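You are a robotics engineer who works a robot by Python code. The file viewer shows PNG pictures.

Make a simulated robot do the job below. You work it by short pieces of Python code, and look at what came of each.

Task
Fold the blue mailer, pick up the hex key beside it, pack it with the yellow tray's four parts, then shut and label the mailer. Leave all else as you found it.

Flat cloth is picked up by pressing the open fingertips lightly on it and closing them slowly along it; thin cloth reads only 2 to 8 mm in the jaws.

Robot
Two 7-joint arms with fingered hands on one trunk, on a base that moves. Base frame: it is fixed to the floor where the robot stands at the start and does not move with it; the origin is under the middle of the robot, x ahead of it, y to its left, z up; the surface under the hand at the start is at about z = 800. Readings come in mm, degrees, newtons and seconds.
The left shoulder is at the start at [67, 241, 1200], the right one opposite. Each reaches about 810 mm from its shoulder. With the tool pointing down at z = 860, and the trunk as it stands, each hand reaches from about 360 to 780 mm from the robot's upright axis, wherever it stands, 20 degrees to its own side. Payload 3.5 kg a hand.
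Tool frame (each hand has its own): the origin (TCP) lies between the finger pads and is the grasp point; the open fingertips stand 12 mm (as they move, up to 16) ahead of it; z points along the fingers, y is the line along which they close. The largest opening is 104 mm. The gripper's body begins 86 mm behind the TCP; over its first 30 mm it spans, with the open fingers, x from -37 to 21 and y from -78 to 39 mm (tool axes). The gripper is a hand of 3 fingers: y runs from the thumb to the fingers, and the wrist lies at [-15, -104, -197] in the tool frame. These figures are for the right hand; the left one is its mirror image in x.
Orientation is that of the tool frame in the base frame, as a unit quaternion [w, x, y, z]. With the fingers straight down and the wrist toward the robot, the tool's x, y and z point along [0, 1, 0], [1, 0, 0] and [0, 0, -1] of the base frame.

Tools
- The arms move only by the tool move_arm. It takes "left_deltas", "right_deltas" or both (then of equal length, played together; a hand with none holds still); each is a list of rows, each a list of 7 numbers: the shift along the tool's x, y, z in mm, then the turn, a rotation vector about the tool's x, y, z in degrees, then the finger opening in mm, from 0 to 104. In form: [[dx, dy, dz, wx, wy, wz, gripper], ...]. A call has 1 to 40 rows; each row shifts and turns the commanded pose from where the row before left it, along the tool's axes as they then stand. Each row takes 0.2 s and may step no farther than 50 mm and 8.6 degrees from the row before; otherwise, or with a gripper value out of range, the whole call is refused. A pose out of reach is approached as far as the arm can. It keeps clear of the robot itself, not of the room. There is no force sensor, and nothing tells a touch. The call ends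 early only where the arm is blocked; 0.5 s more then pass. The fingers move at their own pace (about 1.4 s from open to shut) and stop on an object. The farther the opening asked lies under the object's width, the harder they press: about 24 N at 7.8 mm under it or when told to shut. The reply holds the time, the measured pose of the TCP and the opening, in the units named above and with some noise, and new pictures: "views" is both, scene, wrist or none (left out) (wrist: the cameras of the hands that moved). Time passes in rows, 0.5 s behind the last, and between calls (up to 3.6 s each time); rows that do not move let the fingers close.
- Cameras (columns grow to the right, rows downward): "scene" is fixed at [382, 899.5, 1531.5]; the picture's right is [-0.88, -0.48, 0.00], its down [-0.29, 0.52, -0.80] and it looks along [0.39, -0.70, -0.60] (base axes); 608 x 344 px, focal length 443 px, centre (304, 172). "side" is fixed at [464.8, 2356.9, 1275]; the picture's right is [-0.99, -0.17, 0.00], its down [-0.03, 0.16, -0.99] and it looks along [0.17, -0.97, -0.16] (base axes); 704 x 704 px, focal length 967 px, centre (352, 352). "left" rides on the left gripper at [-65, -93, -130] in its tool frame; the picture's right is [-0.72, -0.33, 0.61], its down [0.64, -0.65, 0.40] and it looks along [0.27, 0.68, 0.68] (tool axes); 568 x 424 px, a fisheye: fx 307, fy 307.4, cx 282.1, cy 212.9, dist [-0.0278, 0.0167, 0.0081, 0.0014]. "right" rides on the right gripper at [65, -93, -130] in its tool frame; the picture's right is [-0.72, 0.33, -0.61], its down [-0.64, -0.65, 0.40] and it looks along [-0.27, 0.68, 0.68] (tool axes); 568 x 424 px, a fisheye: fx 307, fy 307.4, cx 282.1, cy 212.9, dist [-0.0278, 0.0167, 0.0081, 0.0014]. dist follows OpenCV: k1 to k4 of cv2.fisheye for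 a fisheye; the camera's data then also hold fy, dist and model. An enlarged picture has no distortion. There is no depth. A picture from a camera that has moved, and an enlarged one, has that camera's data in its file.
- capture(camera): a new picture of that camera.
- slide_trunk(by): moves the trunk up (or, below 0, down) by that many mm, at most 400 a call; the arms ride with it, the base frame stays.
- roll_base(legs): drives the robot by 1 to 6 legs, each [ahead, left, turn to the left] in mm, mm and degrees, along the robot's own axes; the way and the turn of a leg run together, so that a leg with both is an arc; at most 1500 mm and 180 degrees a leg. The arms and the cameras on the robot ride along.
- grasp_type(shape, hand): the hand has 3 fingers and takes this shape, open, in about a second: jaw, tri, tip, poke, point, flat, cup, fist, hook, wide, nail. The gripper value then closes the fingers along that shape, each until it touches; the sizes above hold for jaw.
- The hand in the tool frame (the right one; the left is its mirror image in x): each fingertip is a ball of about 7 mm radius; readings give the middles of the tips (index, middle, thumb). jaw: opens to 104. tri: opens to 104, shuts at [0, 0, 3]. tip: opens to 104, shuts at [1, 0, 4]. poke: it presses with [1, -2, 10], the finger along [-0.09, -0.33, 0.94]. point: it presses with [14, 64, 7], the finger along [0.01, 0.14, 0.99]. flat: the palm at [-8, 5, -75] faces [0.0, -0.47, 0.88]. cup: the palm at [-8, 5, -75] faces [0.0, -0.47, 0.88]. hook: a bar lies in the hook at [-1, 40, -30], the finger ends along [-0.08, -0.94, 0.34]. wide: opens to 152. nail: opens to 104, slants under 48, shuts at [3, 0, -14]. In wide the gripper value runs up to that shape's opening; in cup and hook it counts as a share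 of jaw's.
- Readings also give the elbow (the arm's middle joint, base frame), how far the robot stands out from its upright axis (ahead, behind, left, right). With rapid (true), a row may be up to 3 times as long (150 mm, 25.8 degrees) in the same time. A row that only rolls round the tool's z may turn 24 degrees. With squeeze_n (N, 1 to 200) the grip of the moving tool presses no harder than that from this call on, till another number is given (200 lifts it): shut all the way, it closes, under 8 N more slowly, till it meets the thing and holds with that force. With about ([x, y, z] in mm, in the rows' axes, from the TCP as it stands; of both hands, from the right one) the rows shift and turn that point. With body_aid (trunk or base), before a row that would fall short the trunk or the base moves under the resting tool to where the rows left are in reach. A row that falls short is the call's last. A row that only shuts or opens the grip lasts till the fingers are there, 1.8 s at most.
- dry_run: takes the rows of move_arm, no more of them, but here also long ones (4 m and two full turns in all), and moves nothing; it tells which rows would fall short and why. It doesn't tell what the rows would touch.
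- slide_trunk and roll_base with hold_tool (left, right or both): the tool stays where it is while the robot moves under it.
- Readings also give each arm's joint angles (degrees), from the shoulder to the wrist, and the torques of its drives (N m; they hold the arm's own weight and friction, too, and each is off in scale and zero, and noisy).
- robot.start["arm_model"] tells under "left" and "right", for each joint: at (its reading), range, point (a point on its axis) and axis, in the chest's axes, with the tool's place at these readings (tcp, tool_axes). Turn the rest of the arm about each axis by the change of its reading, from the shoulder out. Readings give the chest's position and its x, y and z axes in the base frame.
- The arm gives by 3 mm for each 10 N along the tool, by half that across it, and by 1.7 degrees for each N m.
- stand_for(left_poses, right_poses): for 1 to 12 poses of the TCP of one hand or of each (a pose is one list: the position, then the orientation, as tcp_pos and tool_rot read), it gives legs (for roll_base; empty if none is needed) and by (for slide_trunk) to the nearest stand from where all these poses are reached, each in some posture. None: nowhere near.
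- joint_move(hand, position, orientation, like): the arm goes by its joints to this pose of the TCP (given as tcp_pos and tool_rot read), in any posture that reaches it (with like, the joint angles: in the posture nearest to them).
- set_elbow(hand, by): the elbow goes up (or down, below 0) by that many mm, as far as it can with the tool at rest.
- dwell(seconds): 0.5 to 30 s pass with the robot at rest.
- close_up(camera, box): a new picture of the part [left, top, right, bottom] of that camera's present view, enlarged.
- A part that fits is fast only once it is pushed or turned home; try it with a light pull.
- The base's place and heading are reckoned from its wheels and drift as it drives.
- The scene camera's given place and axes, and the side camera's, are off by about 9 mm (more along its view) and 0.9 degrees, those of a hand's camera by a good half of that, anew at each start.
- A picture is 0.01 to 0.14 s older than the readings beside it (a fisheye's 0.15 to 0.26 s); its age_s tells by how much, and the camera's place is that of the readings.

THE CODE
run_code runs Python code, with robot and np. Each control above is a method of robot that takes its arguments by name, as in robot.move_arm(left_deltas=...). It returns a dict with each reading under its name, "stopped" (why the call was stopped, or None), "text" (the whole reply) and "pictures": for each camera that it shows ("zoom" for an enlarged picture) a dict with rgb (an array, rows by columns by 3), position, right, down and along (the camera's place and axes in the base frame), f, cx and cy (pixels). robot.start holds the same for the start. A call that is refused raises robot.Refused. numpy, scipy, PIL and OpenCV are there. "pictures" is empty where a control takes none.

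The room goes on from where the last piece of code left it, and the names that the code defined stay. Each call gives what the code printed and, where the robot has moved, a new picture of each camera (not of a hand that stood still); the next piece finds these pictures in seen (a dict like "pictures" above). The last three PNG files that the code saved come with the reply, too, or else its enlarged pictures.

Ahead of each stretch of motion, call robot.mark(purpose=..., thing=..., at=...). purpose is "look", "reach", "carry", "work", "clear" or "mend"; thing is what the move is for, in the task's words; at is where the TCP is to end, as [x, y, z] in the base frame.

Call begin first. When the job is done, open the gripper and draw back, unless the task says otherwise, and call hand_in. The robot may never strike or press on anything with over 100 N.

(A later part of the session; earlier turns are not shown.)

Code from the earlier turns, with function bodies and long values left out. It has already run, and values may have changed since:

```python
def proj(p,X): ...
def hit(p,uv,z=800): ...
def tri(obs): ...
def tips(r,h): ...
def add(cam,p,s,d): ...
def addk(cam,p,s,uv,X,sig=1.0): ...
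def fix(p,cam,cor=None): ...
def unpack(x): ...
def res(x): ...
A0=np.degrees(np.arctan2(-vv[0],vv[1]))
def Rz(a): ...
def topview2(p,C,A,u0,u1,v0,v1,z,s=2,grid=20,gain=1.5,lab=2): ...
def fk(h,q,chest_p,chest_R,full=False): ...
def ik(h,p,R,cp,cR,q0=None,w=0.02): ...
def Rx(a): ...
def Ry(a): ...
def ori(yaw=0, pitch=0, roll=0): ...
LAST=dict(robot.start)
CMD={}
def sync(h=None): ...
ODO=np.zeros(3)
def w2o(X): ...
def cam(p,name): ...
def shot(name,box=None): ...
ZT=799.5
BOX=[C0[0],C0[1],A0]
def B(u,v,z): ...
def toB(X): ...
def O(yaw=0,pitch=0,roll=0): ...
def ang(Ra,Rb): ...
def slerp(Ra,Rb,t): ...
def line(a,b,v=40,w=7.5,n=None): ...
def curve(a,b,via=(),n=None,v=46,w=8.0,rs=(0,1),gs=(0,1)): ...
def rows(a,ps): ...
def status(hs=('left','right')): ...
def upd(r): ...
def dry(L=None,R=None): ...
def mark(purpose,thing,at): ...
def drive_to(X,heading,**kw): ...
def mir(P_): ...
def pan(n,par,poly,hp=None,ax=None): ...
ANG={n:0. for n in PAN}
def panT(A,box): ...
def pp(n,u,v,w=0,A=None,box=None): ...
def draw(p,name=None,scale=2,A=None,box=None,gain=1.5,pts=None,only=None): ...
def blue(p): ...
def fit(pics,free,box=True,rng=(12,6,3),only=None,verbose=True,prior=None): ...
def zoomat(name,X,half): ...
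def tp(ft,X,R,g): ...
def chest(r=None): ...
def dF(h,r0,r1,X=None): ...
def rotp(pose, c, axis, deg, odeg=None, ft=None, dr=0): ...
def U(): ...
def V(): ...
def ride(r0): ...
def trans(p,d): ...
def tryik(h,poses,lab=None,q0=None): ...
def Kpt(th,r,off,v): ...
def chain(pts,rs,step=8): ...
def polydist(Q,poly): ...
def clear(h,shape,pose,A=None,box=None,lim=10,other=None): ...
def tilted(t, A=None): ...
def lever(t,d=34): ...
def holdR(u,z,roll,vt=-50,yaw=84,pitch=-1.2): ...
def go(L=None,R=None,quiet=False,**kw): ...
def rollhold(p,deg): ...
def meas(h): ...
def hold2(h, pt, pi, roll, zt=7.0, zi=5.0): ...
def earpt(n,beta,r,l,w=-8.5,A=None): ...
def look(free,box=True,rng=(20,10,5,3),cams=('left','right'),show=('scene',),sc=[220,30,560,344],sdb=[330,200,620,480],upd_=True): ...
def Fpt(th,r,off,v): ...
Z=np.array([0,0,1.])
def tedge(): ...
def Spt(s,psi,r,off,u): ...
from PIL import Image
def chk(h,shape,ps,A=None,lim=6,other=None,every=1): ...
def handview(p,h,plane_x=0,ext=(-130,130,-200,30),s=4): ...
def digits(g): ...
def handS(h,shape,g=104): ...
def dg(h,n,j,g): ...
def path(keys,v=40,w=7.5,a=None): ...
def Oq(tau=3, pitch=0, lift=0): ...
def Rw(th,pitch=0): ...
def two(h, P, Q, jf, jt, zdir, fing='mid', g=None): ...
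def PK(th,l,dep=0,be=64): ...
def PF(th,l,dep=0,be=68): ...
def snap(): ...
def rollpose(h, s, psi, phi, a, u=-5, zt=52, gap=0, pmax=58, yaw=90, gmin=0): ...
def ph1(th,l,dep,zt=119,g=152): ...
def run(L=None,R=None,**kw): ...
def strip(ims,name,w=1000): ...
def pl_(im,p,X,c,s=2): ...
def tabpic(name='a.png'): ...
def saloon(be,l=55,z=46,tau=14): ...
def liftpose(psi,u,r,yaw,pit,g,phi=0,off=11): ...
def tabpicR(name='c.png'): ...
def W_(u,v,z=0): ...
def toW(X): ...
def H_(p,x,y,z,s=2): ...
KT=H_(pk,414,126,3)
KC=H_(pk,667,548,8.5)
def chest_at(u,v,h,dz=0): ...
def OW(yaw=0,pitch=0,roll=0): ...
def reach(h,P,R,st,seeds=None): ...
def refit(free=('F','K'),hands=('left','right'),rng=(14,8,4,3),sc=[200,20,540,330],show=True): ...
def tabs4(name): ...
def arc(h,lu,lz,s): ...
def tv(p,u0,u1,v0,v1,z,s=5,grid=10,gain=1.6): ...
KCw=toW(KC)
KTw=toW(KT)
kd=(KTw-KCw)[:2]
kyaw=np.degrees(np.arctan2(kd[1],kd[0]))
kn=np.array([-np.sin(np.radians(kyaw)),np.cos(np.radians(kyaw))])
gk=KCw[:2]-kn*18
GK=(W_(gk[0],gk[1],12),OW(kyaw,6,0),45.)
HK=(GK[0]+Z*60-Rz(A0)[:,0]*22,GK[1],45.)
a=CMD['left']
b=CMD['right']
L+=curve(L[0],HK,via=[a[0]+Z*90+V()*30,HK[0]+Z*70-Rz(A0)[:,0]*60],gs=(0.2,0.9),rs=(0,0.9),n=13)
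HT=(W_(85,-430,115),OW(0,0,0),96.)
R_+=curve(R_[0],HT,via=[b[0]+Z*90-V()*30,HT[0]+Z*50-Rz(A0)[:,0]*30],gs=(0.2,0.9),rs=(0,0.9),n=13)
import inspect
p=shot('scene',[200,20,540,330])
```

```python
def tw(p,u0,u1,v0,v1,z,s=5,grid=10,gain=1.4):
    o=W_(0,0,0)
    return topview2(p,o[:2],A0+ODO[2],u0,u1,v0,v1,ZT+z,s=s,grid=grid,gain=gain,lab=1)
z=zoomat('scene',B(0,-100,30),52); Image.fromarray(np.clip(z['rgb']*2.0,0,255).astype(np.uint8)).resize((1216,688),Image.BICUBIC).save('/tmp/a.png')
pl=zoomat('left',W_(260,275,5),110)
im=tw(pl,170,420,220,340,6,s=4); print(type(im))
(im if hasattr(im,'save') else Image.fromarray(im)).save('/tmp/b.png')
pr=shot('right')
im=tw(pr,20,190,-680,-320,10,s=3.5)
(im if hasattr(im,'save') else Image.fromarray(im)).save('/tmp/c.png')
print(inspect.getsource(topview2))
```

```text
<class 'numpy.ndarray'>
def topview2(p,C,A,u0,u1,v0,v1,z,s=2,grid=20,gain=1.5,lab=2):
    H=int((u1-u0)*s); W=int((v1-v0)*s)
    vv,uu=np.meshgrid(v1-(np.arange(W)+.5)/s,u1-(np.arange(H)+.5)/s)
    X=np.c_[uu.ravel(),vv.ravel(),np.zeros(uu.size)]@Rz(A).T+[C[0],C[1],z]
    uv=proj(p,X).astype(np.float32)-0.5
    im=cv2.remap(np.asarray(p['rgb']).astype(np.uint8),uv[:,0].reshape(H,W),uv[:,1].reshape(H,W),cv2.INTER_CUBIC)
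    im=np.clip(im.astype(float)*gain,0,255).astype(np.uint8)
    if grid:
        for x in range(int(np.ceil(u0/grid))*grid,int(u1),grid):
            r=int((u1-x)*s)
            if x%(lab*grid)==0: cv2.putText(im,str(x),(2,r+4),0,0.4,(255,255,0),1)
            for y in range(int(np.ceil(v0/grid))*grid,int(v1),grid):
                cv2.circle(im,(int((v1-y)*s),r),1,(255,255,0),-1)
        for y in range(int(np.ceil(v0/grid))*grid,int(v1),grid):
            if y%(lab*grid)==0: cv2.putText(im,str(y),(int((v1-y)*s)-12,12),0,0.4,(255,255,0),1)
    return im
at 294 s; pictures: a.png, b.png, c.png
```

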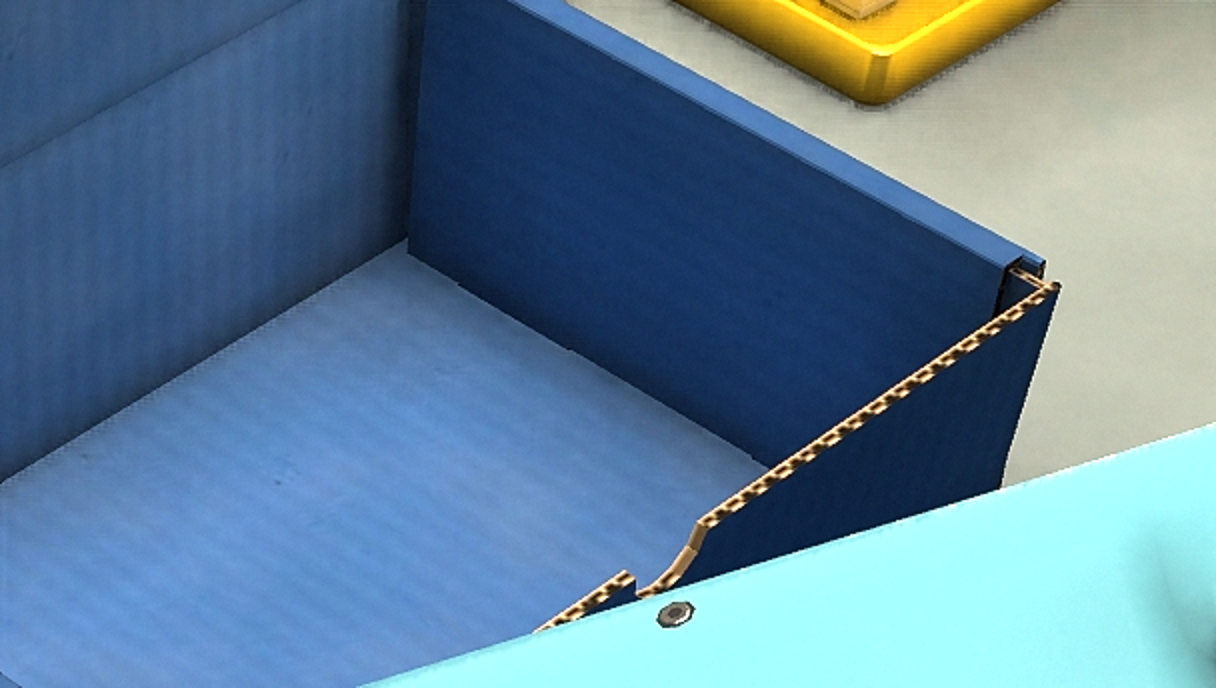

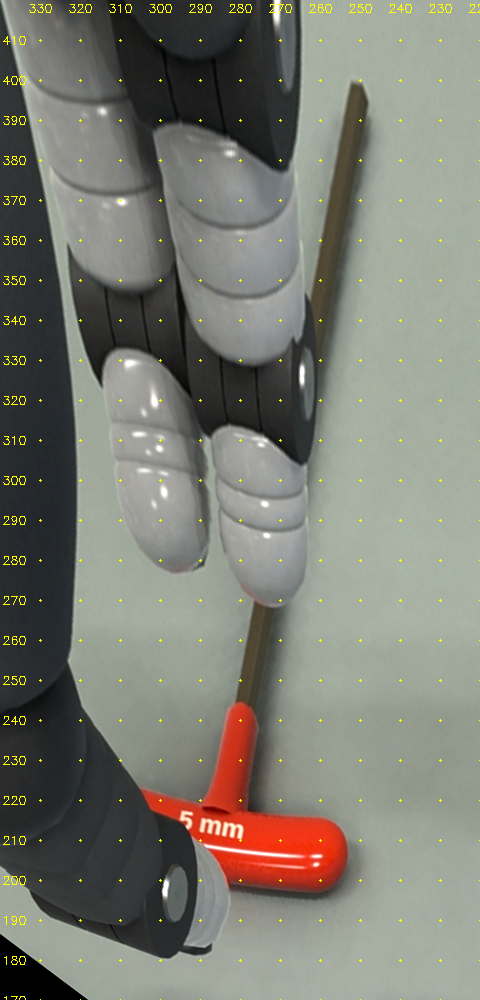

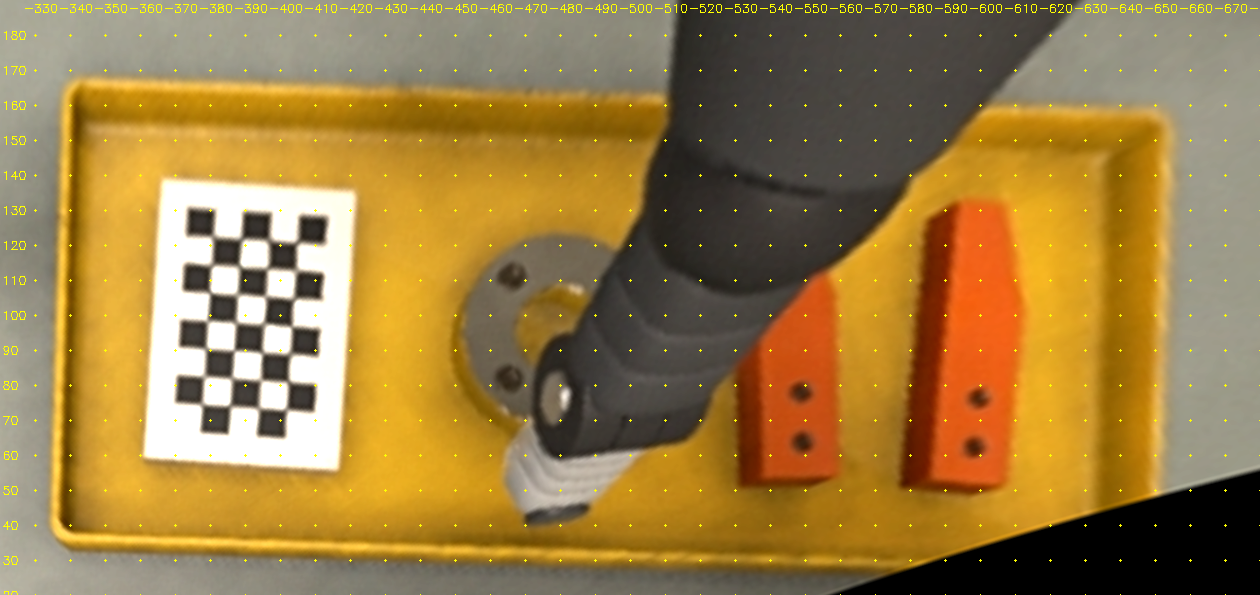

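```python
kd=np.array([np.cos(np.radians(-10.6)),np.sin(np.radians(-10.6)),0])
KCn=np.array([208.5,285.2,7])
for d in (22,30,45):
  for yaw,pitch,roll in [(79.4,0,0),(79.4,0,10),(79.4,0,-10),(79.4,10,0),(79.4,-10,0)]:
    g=(W_(*(KCn+kd*d+[0,0,5])),OW(yaw,pitch,roll),35)
    pre=(g[0]+[0,0,30],g[1],35)
    LL=curve(CMD['left'],pre)+line(pre,g)
    r=robot.dry_run(left_deltas=rows(CMD['left'],LL))
    print(d,yaw,pitch,roll,len(LL),r['text'][:230].replace('\n',' | '))
```

```text
22 79.4 0 0 13 left hand would fall short: row 10, 11, 12, 13 (row 10: the arm is stretched; short by 4.0 mm and 5.0 degrees; the last pose is in reach with the trunk moved by -200.0 mm; with body_aid the robot looks for a place from which the r
22 79.4 0 10 13 left hand would fall short: row 9, 10, 11, 12, 13 (row 9: the arm is stretched; short by 5.0 mm and 7.0 degrees; the last pose is in reach with the trunk moved by -200.0 mm; with body_aid the robot looks for a place from which the
22 79.4 0 -10 13 left hand would fall short: row 12, 13 (row 12: the arm is stretched; short by 4.0 mm and 7.0 degrees; the last pose is in reach with the trunk moved by -150.0 mm; with body_aid the robot looks for a place from which the rows are 
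22 79.4 10 0 13 left hand would fall short: row 11, 12, 13 (row 11: the arm is stretched; short by 5.0 mm and 7.0 degrees; the last pose is in reach with the trunk moved by -200.0 mm; with body_aid the robot looks for a place from which the rows 
22 79.4 -10 0 13 left hand would fall short: row 10, 11, 12, 13 (row 10: the arm is stretched; short by 5.0 mm and 7.0 degrees; the last pose is in reach with the trunk moved by -250.0 mm; with body_aid the robot looks for a place from which the r
30 79.4 0 0 13 left hand would fall short: row 10, 11, 12, 13 (row 10: the arm is stretched; short by 6.0 mm and 8.0 degrees; the last pose is in reach with the trunk moved by -200.0 mm; with body_aid the robot looks for a place from which the r
30 79.4 0 10 13 left hand would fall short: row 9, 10, 11, 12, 13 (row 9: the arm is stretched; short by 7.0 mm and 7.0 degrees; the last pose is in reach with the trunk moved by -200.0 mm; with body_aid the robot looks for a place from which the
30 79.4 0 -10 13 left hand would fall short: row 11, 12, 13 (row 11: the arm is stretched; short by 3.0 mm and 3.0 degrees; the last pose is in reach with the trunk moved by -150.0 mm; with body_aid the robot looks for a place from which the rows 
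30 79.4 10 0 13 left hand would fall short: row 10, 11, 12, 13 (row 10: the arm is stretched; short by 4.0 mm and 4.0 degrees; the last pose is in reach with the trunk moved by -200.0 mm; with body_aid the robot looks for a place from which the r
30 79.4 -10 0 13 left hand would fall short: row 9, 10, 11, 12, 13 (row 9: the arm is stretched; short by 5.0 mm and 5.0 degrees; the last pose is in reach with the trunk moved by -250.0 mm; with body_aid the robot looks for a place from which the
45 79.4 0 0 13 left hand would fall short: row 9, 10, 11, 12, 13 (row 9: the arm is stretched; short by 6.0 mm and 5.0 degrees; the last pose is in reach with the trunk moved by -250.0 mm; with body_aid the robot looks for a place from which the
45 79.4 0 10 13 left hand would fall short: row 8, 9, 10, 11, 12, 13 (row 8: the arm is stretched; short by 6.0 mm and 5.0 degrees; the last pose is in reach with the trunk moved by -200.0 mm; with body_aid the robot looks for a place from which 
45 79.4 0 -10 13 left hand would fall short: row 10, 11, 12, 13 (row 10: the arm is stretched; short by 3.0 mm and 3.0 degrees; the last pose is in reach with the trunk moved by -200.0 mm; with body_aid the robot looks for a place from which the r
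45 79.4 10 0 13 left hand would fall short: row 10, 11, 12, 13 (row 10: the arm is stretched; short by 7.0 mm and 7.0 degrees; the last pose is in reach with the trunk moved by -250.0 mm; with body_aid the robot looks for a place from which the r
45 79.4 -10 0 13 left hand would fall short: row 8, 9, 10, 11, 12, 13 (row 8: the arm is stretched; short by 3.0 mm and 3.0 degrees; the last pose is in reach with the trunk moved by -200.0 mm; with body_aid the robot looks for a place from which
at 294 s; pictures: scene, side
```

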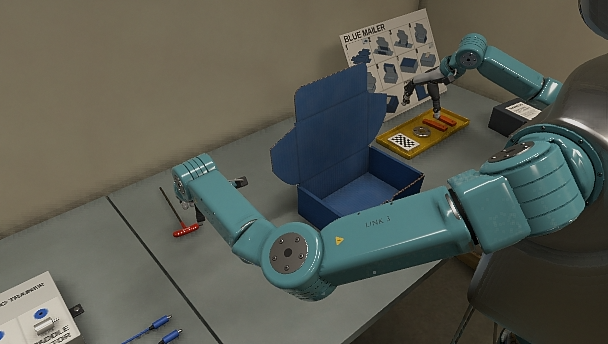

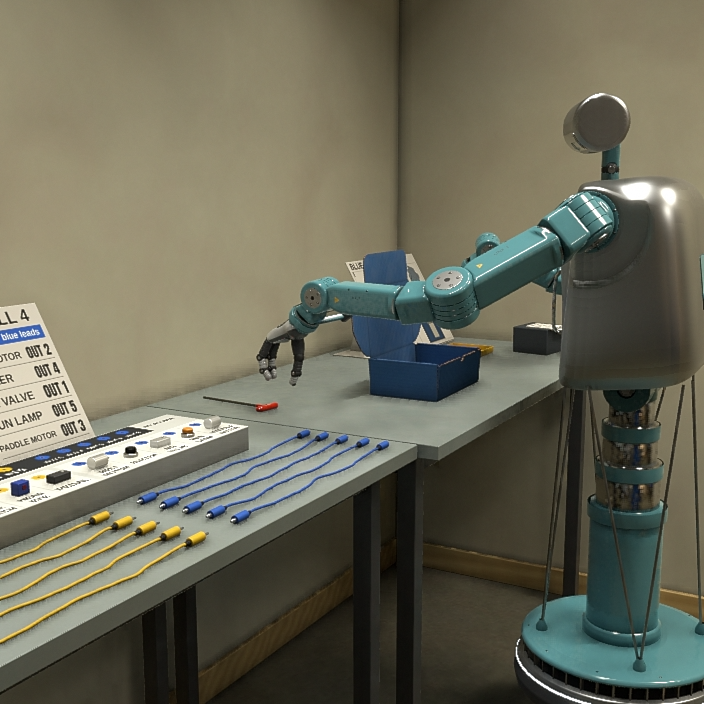

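```python
zs=zoomat('scene',W_(95,-490,10),52); Image.fromarray(np.clip(zs['rgb']*1.5,0,255).astype(np.uint8)).resize((1216,688),Image.BICUBIC).save('/tmp/a.png')
zr1=zoomat('right',W_(95,-420,10),100); Image.fromarray(zr1['rgb']).resize((1136,848),Image.BICUBIC).save('/tmp/b.png')
zr2=zoomat('right',W_(90,-565,10),70); Image.fromarray(zr2['rgb']).resize((1136,848),Image.BICUBIC).save('/tmp/c.png')
print(zs['rgb'].shape,zr1['rgb'].shape, toW(zr1['position']), toW(zs['position']))
```

```text
(344, 608, 3) (568, 568, 3) [ -13.11 -365.09  250.05] [-530.76  580.48  735.19]
at 294 s; pictures: a.png, b.png, c.png
```

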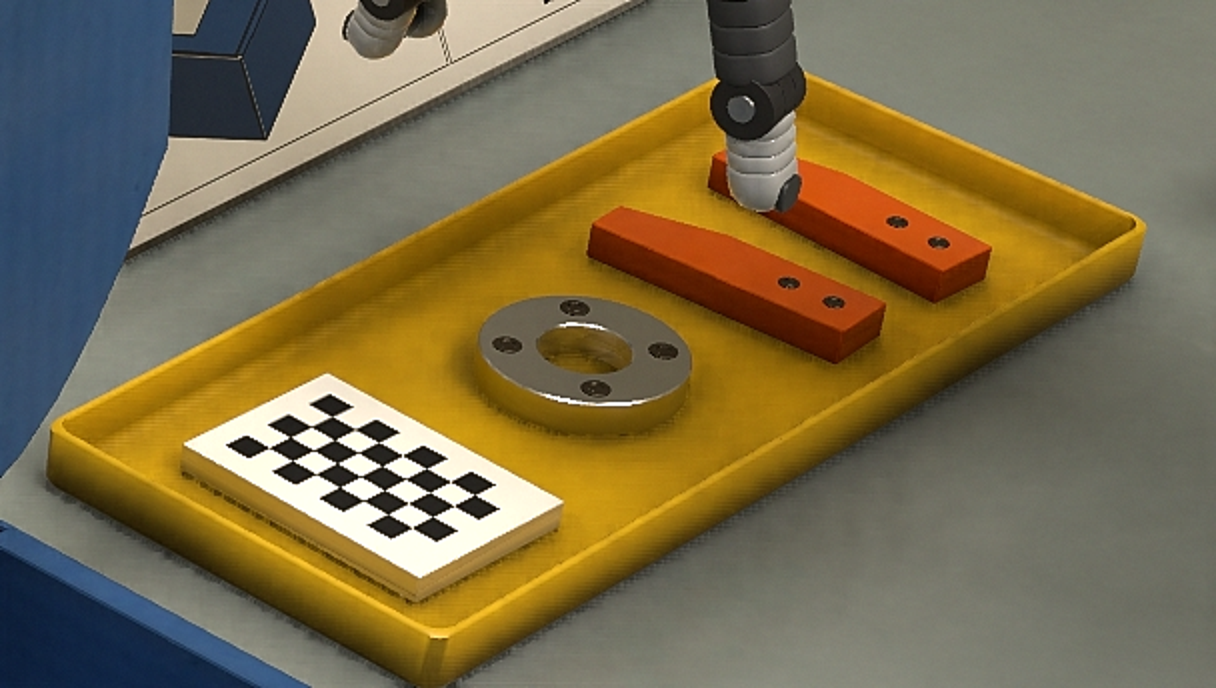

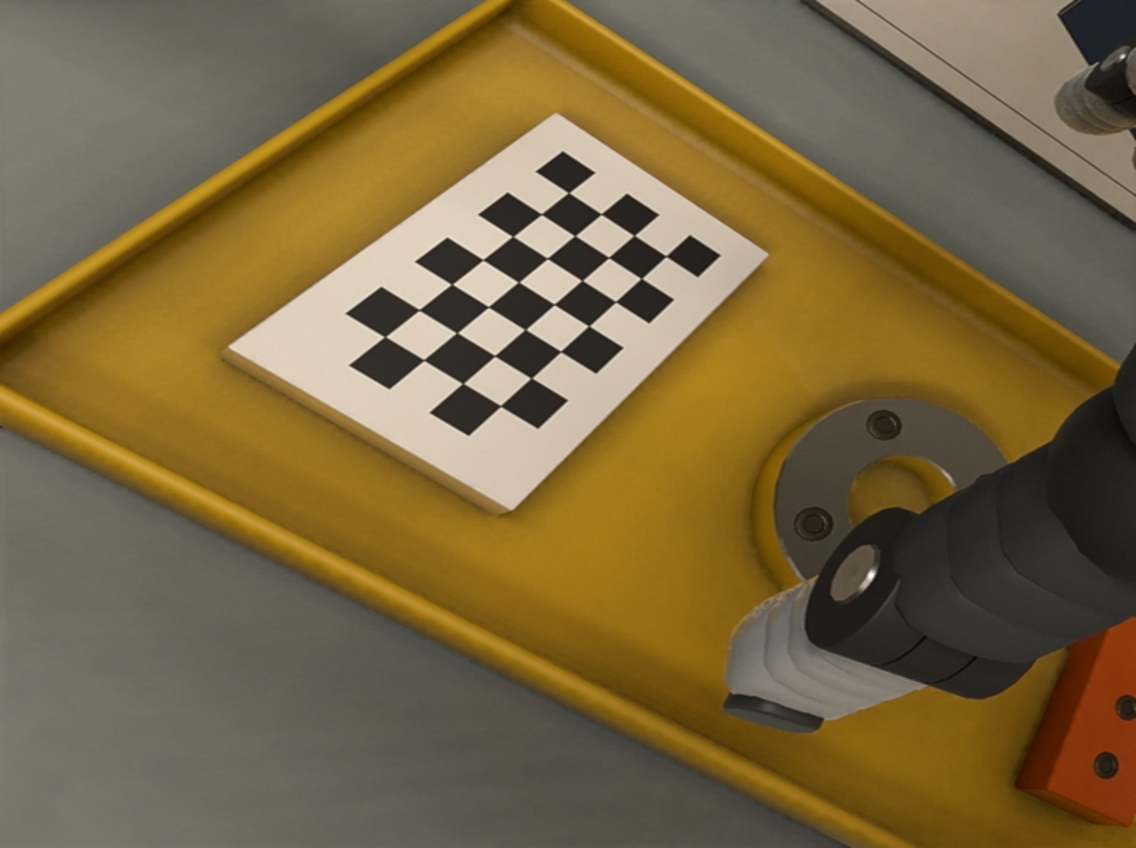

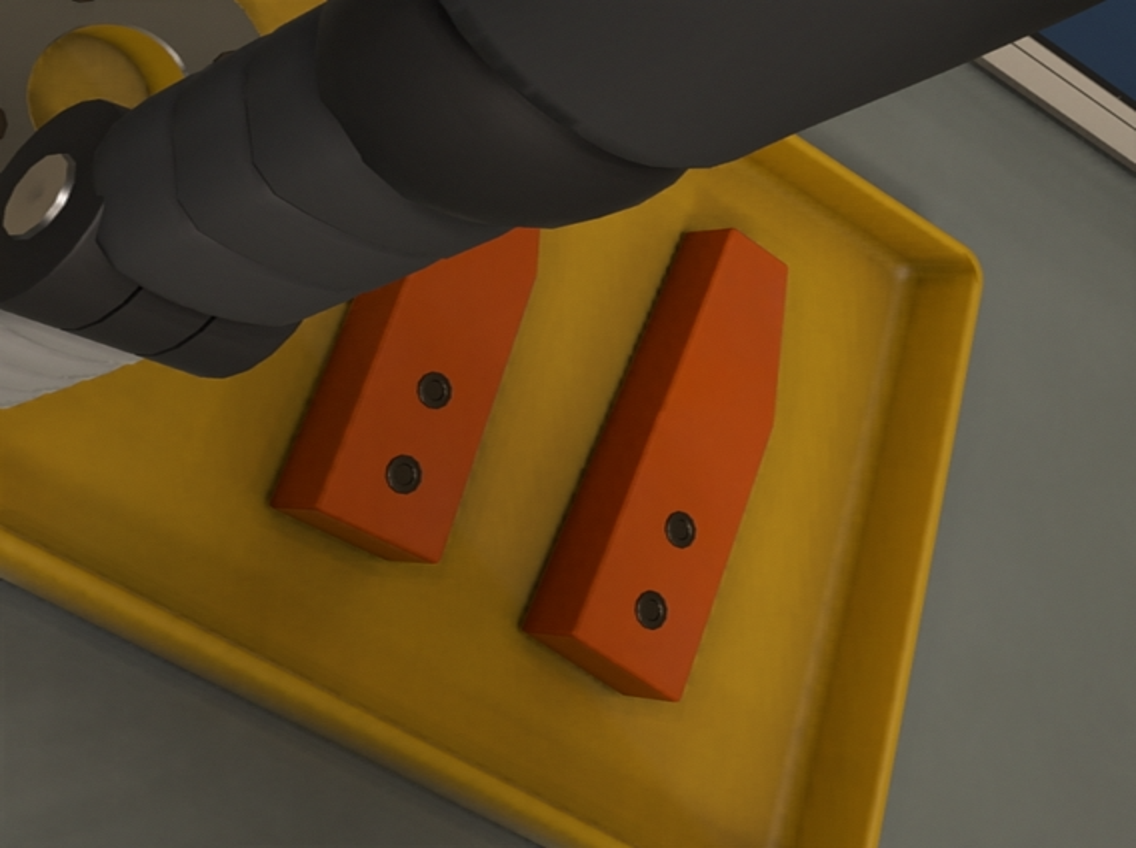

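```python
S=lambda x,y:(zs,(x/2,y/2)); R1=lambda x,y:(zr1,(x/2,y*568/848)); R2=lambda x,y:(zr2,(x/2,y*568/848))
pts={'pBL':(S(181,442),R1(557,113)),'pBR':(S(328,373),R1(770,255)),'pFR':(S(565,503),R1(511,510)),'pFL':(S(420,578),R1(228,347)),
'fBL':(S(507,345),R1(883,425)),'fFL':(S(595,389),R1(813,523)),
'1h1':(S(788,283),R2(434,390)),'1h2':(S(833,302),R2(403,474)),'1FL':(S(838,333),R2(314,508)),'1FR':(S(886,305),R2(440,562)),'1FLb':(S(836,362),R2(272,503)),
'2h1':(S(897,222),R2(680,529)),'2h2':(S(938,243),R2(651,609)),'2FL':(S(938,273),R2(572,634)),'2FR':(S(992,247),R2(680,700)),'2FLb':(S(936,302),R2(522,628)),'2BL':(S(712,153),R2(733,229))}
for k,o in pts.items():
    X,e=tri(o); print(k,toW(X).round(1),np.round(e,1))
# heights from scene
def hh(top,bot,z):
    P=hit(zs,(top[0]/2,top[1]/2),ZT+z); best=min(np.arange(0,25,.1),key=lambda d:np.linalg.norm(proj(zs,P-[0,0,d])[0]-np.array(bot)/2)); return round(best,1)
print('plate',hh((420,578),(418,598),10),'finger',hh((838,333),(836,362),14),'flange',hh((590,405),(588,428),12),'rim',hh((438,636),(436,686),20))
for z in (9,11):
    print(z,[toW(hit(o[1][0],o[1][1],ZT+z)).round(1)[:2].tolist() for k,o in pts.items() if k[0] in 'pf'])
for z in (13,15):
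    print(z,[toW(hit(o[1][0],o[1][1],ZT+z)).round(1)[:2].tolist() for k,o in pts.items() if k[0] in '12'])
print('scene flange holes',[toW(hit(zs,(x/2,y/2),ZT+12)).round(1)[:2].tolist() for x,y in [(507,345),(595,389),(574,308),(663,351)]])
print('scene F1',[toW(hit(zs,(x/2,y/2),ZT+14)).round(1)[:2].tolist() for x,y in [(838,333),(886,305),(593,225),(622,207),(725,232)]])
print('rim',[toW(hit(zs,(x/2,y/2),ZT+20)).round(1)[:2].tolist() for x,y in [(55,424),(438,634),(1140,220)]])
```

```text
pBL [ 138.6 -366.7   11.3] [0.6 0.6]
pBR [ 134.3 -421.8   11.5] [0.1 0.1]
pFR [  55.2 -416.5   11.2] [0.3 0.3]
pFL [  58.9 -361.5   11.3] [0.1 0.1]
fBL [ 108.6 -464.5   14.1] [0.1 0.1]
fFL [  80.  -463.7   14. ] [0.1 0.1]
1h1 [  76.  -545.4   14.9] [0.1 0.1]
1h2 [  62.  -545.5   15.1] [0.1 0.1]
1FL [  52.4 -534.7   14.2] [0.4 0.4]
1FR [  53.4 -558.2   12.8] [0.2 0.2]
1FLb [  52.3 -535.4    4.9] [0.3 0.3]
2h1 [  74.6 -595.4   14.8] [0.2 0.2]
2h2 [  60.9 -594.3   14.4] [0.2 0.2]
2FL [  52.6 -582.5   13.4] [0.2 0.2]
2FR [  50.5 -604.8   13.4] [0.4 0.4]
2FLb [  52.1 -582.6    4.3] [0.6 0.5]
2BL [ 129.9 -588.8   15.8] [0.5 0.4]
plate 6.0 finger 8.8 flange 7.0 rim 14.6
9 [[139.3, -366.8], [135.7, -422.4], [56.1, -416.9], [59.7, -361.5], [111.1, -466.7], [82.0, -465.7]]
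11 [[138.0, -366.8], [134.4, -422.0], [55.5, -416.4], [59.1, -361.5], [110.1, -465.8], [81.2, -464.9]]
13 [[76.7, -546.8], [62.7, -547.0], [52.4, -535.8], [53.4, -557.8], [50.4, -529.5], [75.3, -596.8], [61.4, -595.4], [52.5, -583.0], [50.8, -604.8], [50.1, -574.4], [131.1, -591.4]]
15 [[76.0, -545.3], [62.1, -545.5], [51.8, -534.3], [52.9, -556.2], [49.9, -528.1], [74.5, -594.9], [60.8, -593.5], [52.0, -581.1], [50.3, -602.7], [49.5, -572.6], [129.9, -589.5]]
scene flange holes [[110.6, -467.6], [81.6, -466.5], [109.9, -496.5], [80.7, -495.7]]
scene F1 [[52.9, -534.7], [52.4, -556.6], [130.9, -533.9], [131.4, -548.0], [104.1, -557.5]]
rim [[158.7, -338.3], [33.9, -333.7], [25.9, -637.1]]
at 294 s; pictures: none, as the robot has not moved
```

```python
print({k:round(v,1) for k,v in ANG.items()})
for nm,h,ps in [('key','left',(B(17,81,15),O(-80),24)),('key2','left',(B(17,81,15),O(-80,-6),24)),('F1','right',(B(-8,-37,14),O(-90),30)),('F2','right',(B(-8,3,14),O(-90),30)),('fl','right',(B(-8,46,14),O(0),64)),('pl','right',(B(-5,-80,14),O(0),88))]:
    print(nm,clear(h,'jaw',ps,lim=25), reach(h,ps[0],ps[1],(LAST['robot x, y, turn'] if 'robot x, y, turn' in LAST else None)) if False else '')
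print([k for k in LAST])
```

```text
{'base': 0.0, 'F': 85, 'K': 85, 'lid': np.float64(-0.4), 'tuck': 0.0, 'FEL': 90, 'KEL': 90, 'SL': 90, 'TL': 90, 'IL': 90, 'DL': 0.0, 'FER': 90, 'KER': 90, 'SR': 90, 'TR': 90, 'IR': 90, 'DR': 0, 'tx': 0, 'ty': 0, 'dz': 0}
key {'palm:SL': 21.4, 'palm:TL': 18.6, 'palm:IL': 19.7, 'mid:base': 1.0, 'mid:table': 4.0, 'idx:base': 1.2, 'idx:table': 4.2, 'thb:base': 1.2, 'thb:FEL': 14.7, 'thb:KEL': 3.2, 'thb:SL': 4.0, 'thb:TL': -0.7, 'thb:IL': -1.9, 'thb:table': 4.2} 
key2 {'mid:base': -1.0, 'mid:table': 2.0, 'idx:base': -0.7, 'idx:table': 2.3, 'thb:base': 3.3, 'thb:FEL': 19.7, 'thb:KEL': 9.4, 'thb:SL': 11.9, 'thb:TL': 7.3, 'thb:IL': 5.9, 'thb:table': 6.3} 
F1 {'cam:lid': 15.7, 'mid:base': 0.0, 'mid:table': 3.0, 'idx:base': 0.3, 'idx:table': 3.3, 'thb:base': 0.3, 'thb:table': 3.3} 
F2 {'cam:lid': 15.7, 'cam:DL': 22.5, 'mid:base': 0.0, 'mid:table': 3.0, 'idx:base': 0.3, 'idx:table': 3.3, 'thb:base': 0.3, 'thb:table': 3.3} 
fl {'mid:base': 0.0, 'mid:table': 3.0, 'idx:base': 0.6, 'idx:table': 3.6, 'thb:base': 0.6, 'thb:table': 3.6} 
pl {'palm:TR': 20.4, 'palm:IR': 19.4, 'mid:base': 0.0, 'mid:K': 22.6, 'mid:TR': 24.2, 'mid:IR': 22.7, 'mid:table': 3.0, 'idx:base': 0.8, 'idx:table': 3.8, 'thb:base': 0.8, 'thb:F': 16.7, 'thb:table': 3.8} 
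['stopped', 'text', 't', 'left_tcp_pos', 'left_tool_rot', 'left_width', 'left_shape', 'left_fingertips', 'left_joint angles', 'left_joint torques', 'left_elbow', 'right_tcp_pos', 'right_tool_rot', 'right_width', 'right_shape', 'right_fingertips', 'right_joint angles', 'right_joint torques', 'right_elbow', 'trunk travel left (down, up)', 'robot x, y, heading', 'stands out', 'chest position', 'chest axes', 'pictures', 'arm_model', "left joints allow a turn about the tool's z of", "right joints allow a turn about the tool's z of", 'left hand out of reach, approached as far as the arm can']
at 294 s; pictures: none, as the robot has not moved
```

```python
mark('reach','hex key',GK[0])
r=upd(robot.grasp_type(shape='tip',hand='left')); CMD['left']=(CMD['left'][0],CMD['left'][1],104); status(('left',))
hd=np.array([-kd[1],kd[0],0])
for pitch in (6,0,-5):
    g=(W_(*(KCn-18*hd+[0,0,5])),OW(-10.6,pitch,0),40)
    LL=line(CMD['left'],g,v=20)
    print(pitch,robot.dry_run(left_deltas=rows(CMD['left'],LL))['text'][:400])
```

```text
left tcp [182.59 350.59  70.2 ] dev [-0.16  0.16 -0.1 ] rot 0.2 w 100.4 tip tipsB [[238.8, 340.7, 73.4], [175.8, 360.6, 114.9], [124.9, 361.1, 61.6]]
   q [55.4, 44.3, -39.3, 62.6, 61.0, -48.9, -6.9] tq [16.72, 6.34, 3.27, 3.38, 0.2, 0.88, 0.08] elb [-218.  385.  263.] ft [[0.1, 57.1, 2.6], [8.7, -3.9, -45.3], [0.3, -59.2, 2.6]]
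6 every row is in reach
left fingertips at the last pose, as now bent (base frame): [[1047.0, 353.0, 817.0], [993.0, 392.0, 858.0], [946.0, 408.0, 805.0]]
0 every row is in reach
left fingertips at the last pose, as now bent (base frame): [[1047.0, 353.0, 811.0], [997.0, 390.0, 858.0], [945.0, 408.0, 811.0]]
-5 left hand would fall short: row 4 (row 4: the arm is stretched; short by 5.0 mm and 1.0 degrees; the last pose is in reach with the trunk moved by -100.0 mm; with body_aid the robot looks for a place from which the rows are in reach)
left fingertips at the last pose, as now bent (base frame): [[1047.0, 353.0, 806.0], [1001.0, 388.0, 859.0], [945.0, 408.0, 816.0]]
at 295 s; pictures: scene, left, side
```

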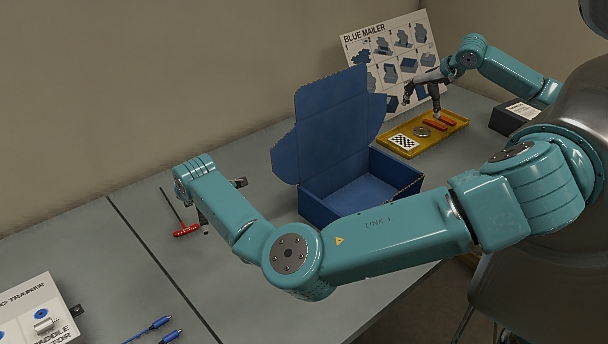

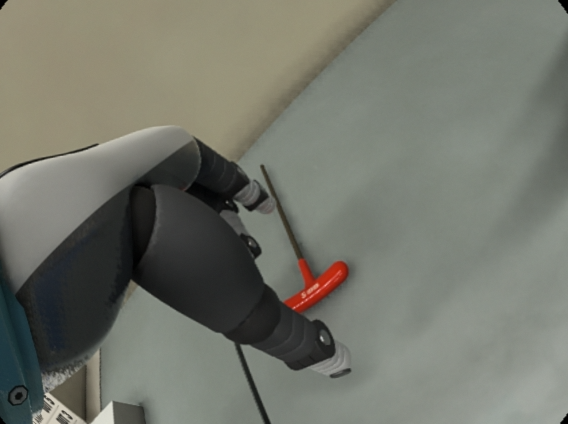

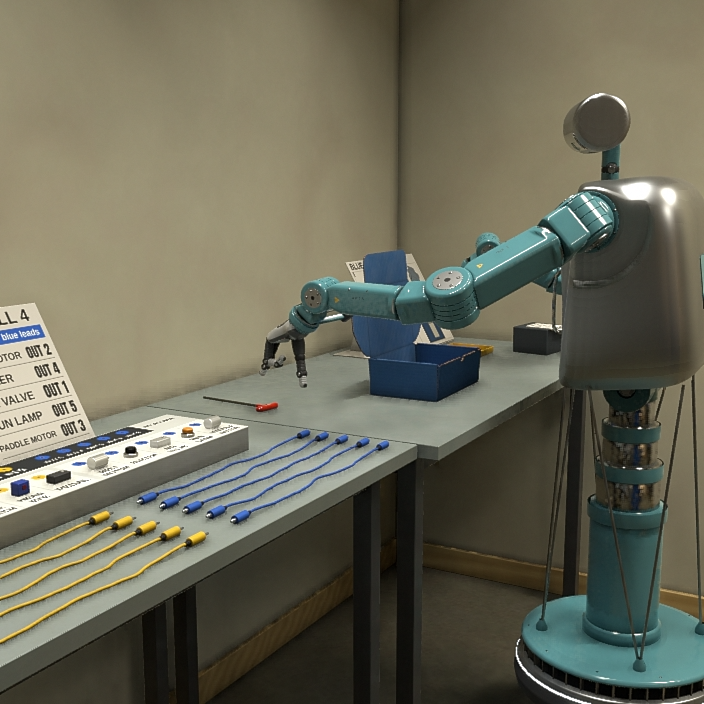

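```python
pl=zoomat('left',W_(215,280,7),55); ps=zoomat('scene',W_(215,280,7),51)
a=tw(pl,180,260,240,330,7,s=7); b=tw(ps,180,260,240,330,7,s=7)
Image.fromarray(np.hstack([a,b])).save('/tmp/a.png')
```

```text
at 295 s; pictures: a.png
```

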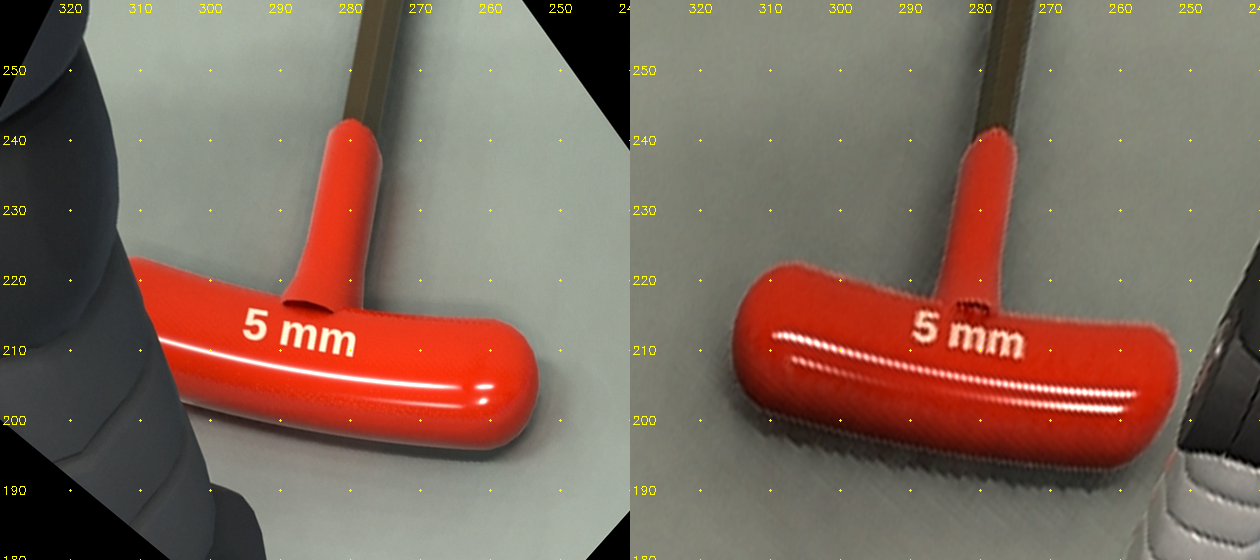

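```python
GK=(W_(204.7,266.3,11.6),OW(-8,0,0),34)
pre=(GK[0]+[0,0,22],GK[1],38)
L=curve(CMD['left'],pre,n=7)+line(pre,GK,n=3)
GF1=(W_(88,-545.7,15.5),OW(-89.4),33)
pre=(GF1[0]+[0,0,30],GF1[1],33)
R_=curve(CMD['right'],pre,via=[W_(88,-540,110)],w=8.4)+line(pre,GF1,n=3)
L=[CMD['left']]*0+L
print(len(L),len(R_))
mark('reach','hex key',GK[0])
r=run(L,R_); status()
a=zoomat('left',GK[0],60); b=zoomat('right',GF1[0],60)
Image.fromarray(np.hstack([a['rgb'],b['rgb']])).save('/tmp/a.png')
a=zoomat('scene',GK[0],51); b=zoomat('scene',GF1[0],51)
Image.fromarray(np.clip(np.vstack([a['rgb'],b['rgb']])*1.5,0,255).astype(np.uint8)).resize((912,1032),Image.BICUBIC).save('/tmp/b.png')
print(toW(tips(LAST,'left')).round(1),toW(tips(LAST,'right')).round(1))
```

```text
10 14
dry 14 rows: every row is in reach
left fingertips at the last pose, as now bent (base frame): [[1048.0, 355.0, 811.0], [996.0, 389.0, 858.0], [943.0, 404.0, 811.0]]
right fingertips at the last pose, as now bent (base frame): [[631.0, -414.0, 812.0], [614.0, -410.0, 812.0], [657.0, -307.0, 812.0]]
left tcp [205.33 348.09  13.8 ] dev [-1.57 -0.67  2.2 ] rot 0.5 w 33.5 tip tipsB [[229.6, 344.3, 11.3], [202.7, 357.3, 60.6], [180.8, 351.8, 10.7]]
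   q [64.4, 29.9, -40.7, 32.0, 62.0, -45.2, -20.6] tq [19.23, 4.06, 1.95, 3.48, 0.29, 0.81, 0.06] elb [-163.  320.  272.] ft [[-0.6, 24.5, 2.7], [8.9, -3.5, -46.8], [0.5, -24.8, 2.9]]
right tcp [  92.07 -463.17   16.8 ] dev [-1.03  0.48  1.3 ] rot 0.4 w 31.1 wide tipsB [[98.4, -486.8, 12.8], [81.6, -486.1, 12.9], [91.9, -439.6, 13.7]]
   q [46.5, 19.8, -19.8, 65.2, -9.8, -101.5, 91.1] tq [10.72, 3.62, 1.97, 3.03, -0.19, 0.0, 0.25] elb [-202. -387.  197.] ft [[6.0, 23.7, 4.1], [-10.8, 22.8, 3.9], [0.1, -23.6, 3.1]]
NOTE: ["left joints allow a turn about the tool's z of: [0.0, -70.0]", "right joints allow a turn about the tool's z of: [30.0, -160.0]"]
left tcp [205.33 348.09  13.8 ] dev [-1.57 -0.67  2.2 ] rot 0.5 w 33.5 tip tipsB [[229.6, 344.3, 11.3], [202.7, 357.3, 60.6], [180.8, 351.8, 10.7]]
   q [64.4, 29.9, -40.7, 32.0, 62.0, -45.2, -20.6] tq [19.23, 4.06, 1.95, 3.48, 0.29, 0.81, 0.06] elb [-163.  320.  272.] ft [[-0.6, 24.5, 2.7], [8.9, -3.5, -46.8], [0.5, -24.8, 2.9]]
right tcp [  92.07 -463.17   16.8 ] dev [-1.03  0.48  1.3 ] rot 0.4 w 31.1 wide tipsB [[98.4, -486.8, 12.8], [81.6, -486.1, 12.9], [91.9, -439.6, 13.7]]
   q [46.5, 19.8, -19.8, 65.2, -9.8, -101.5, 91.1] tq [10.72, 3.62, 1.97, 3.03, -0.19, 0.0, 0.25] elb [-202. -387.  197.] ft [[6.0, 23.7, 4.1], [-10.8, 22.8, 3.9], [0.1, -23.6, 3.1]]
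[[227.3 261.8  11.3]
 [200.5 274.8  60.6]
 [178.6 269.5  10.7]] [[  93.2 -568.9   12.8]
 [  76.4 -568.1   12.9]
 [  86.9 -521.6   13.7]]
at 298 s; pictures: scene, right, left, side, a.png, b.png
```

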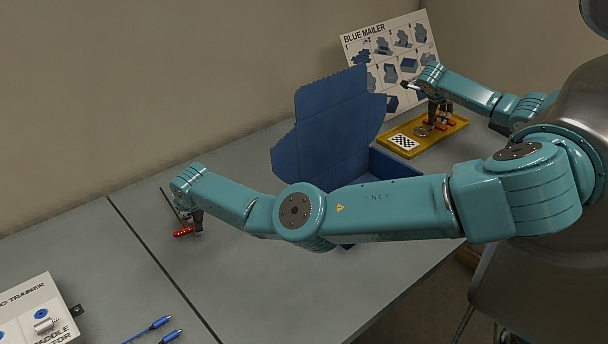

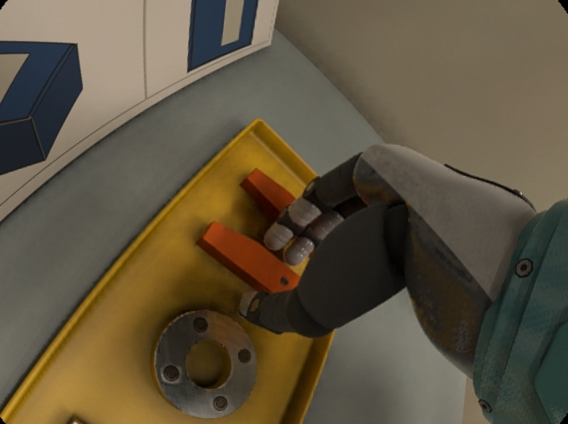

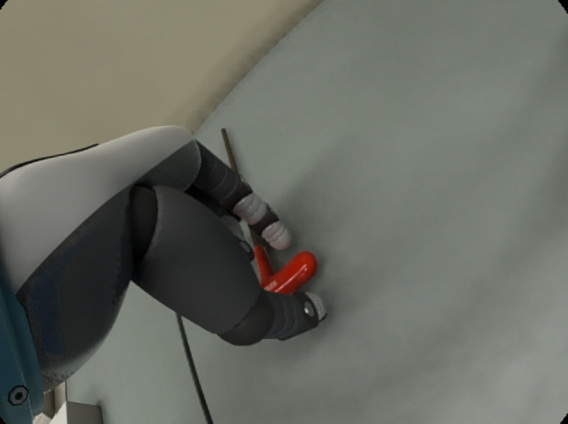

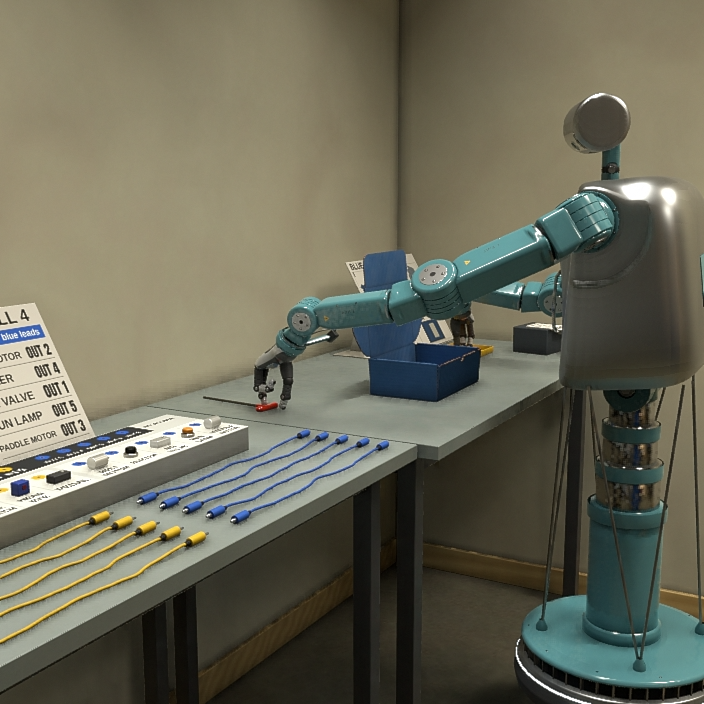

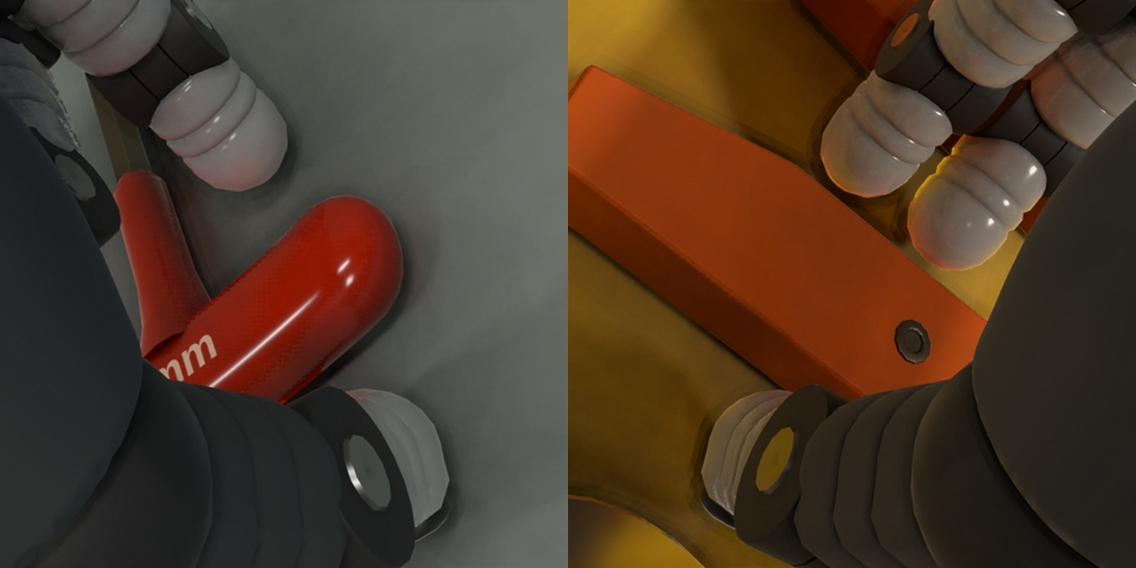

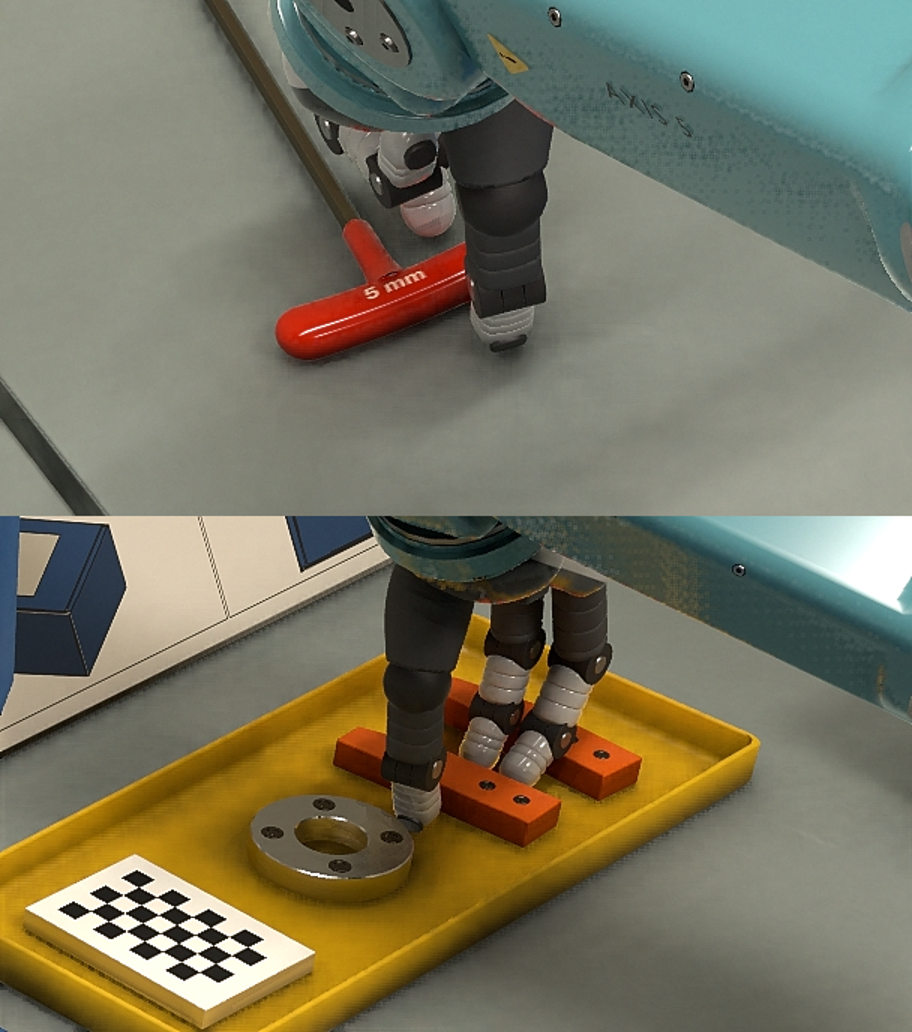

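```python
gl=(CMD['left'][0]+[0,0,-3.2]+1.2*U(),CMD['left'][1],30); gr=(CMD['right'][0]+[0,0,-1.6],CMD['right'][1],30)
mark('reach','hex key',gl[0])
r=go([gl,(gl[0],gl[1],0)],[gr,(gr[0],gr[1],0)]); status()
print(toW(tips(LAST,'left')).round(1),toW(tips(LAST,'right')).round(1))
a=zoomat('left',GK[0],60); b=zoomat('right',GF1[0],60)
Image.fromarray(np.hstack([a['rgb'],b['rgb']])).save('/tmp/a.png')
```

```text
left tcp [208.13 349.19  12.5 ] dev [0.03 0.44 4.1 ] rot 0.5 w 17.4 tip tipsB [[217.6, 346.9, 10.5], [204.9, 358.6, 68.0], [194.6, 351.4, 11.3]]
   q [65.2, 28.9, -40.3, 29.3, 62.7, -44.5, -22.6] tq [16.87, 3.51, 1.6, 2.31, 0.02, 0.41, -0.01] elb [-162.  315.  275.] ft [[-1.0, 9.7, 2.1], [8.9, -4.0, -55.5], [0.4, -13.7, 1.1]]
right tcp [  92.02 -462.67   16.6 ] dev [-1.09  0.99  2.7 ] rot 0.4 w 15.4 wide tipsB [[98.8, -475.7, 12.8], [80.2, -477.0, 12.4], [91.6, -445.3, 13.6]]
   q [46.4, 19.8, -19.7, 65.4, -9.7, -101.3, 91.0] tq [9.53, 4.04, 1.75, 1.88, -0.46, 0.0, 0.2] elb [-203. -387.  194.] ft [[6.6, 13.1, 3.8], [-12.0, 14.2, 4.1], [-0.2, -17.4, 3.0]]
NOTE: ["left joints allow a turn about the tool's z of: [0.0, 0.0]", "right joints allow a turn about the tool's z of: [30.0, -160.0]"]
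left tcp [208.13 349.19  12.5 ] dev [0.03 0.44 4.1 ] rot 0.5 w 17.4 tip tipsB [[217.6, 346.9, 10.5], [204.9, 358.6, 68.0], [194.6, 351.4, 11.3]]
   q [65.2, 28.9, -40.3, 29.3, 62.7, -44.5, -22.6] tq [16.87, 3.51, 1.6, 2.31, 0.02, 0.41, -0.01] elb [-162.  315.  275.] ft [[-1.0, 9.7, 2.1], [8.9, -4.0, -55.5], [0.4, -13.7, 1.1]]
right tcp [  92.02 -462.67   16.6 ] dev [-1.09  0.99  2.7 ] rot 0.4 w 15.4 wide tipsB [[98.8, -475.7, 12.8], [80.2, -477.0, 12.4], [91.6, -445.3, 13.6]]
   q [46.4, 19.8, -19.7, 65.4, -9.7, -101.3, 91.0] tq [9.53, 4.04, 1.75, 1.88, -0.46, 0.0, 0.2] elb [-203. -387.  194.] ft [[6.6, 13.1, 3.8], [-12.0, 14.2, 4.1], [-0.2, -17.4, 3.0]]
[[215.4 264.4  10.5]
 [202.8 276.1  68. ]
 [192.4 269.   11.3]] [[  93.7 -557.7   12.8]
 [  75.1 -559.    12.4]
 [  86.6 -527.3   13.6]]
at 300 s; pictures: scene, right, left, side, a.png
```

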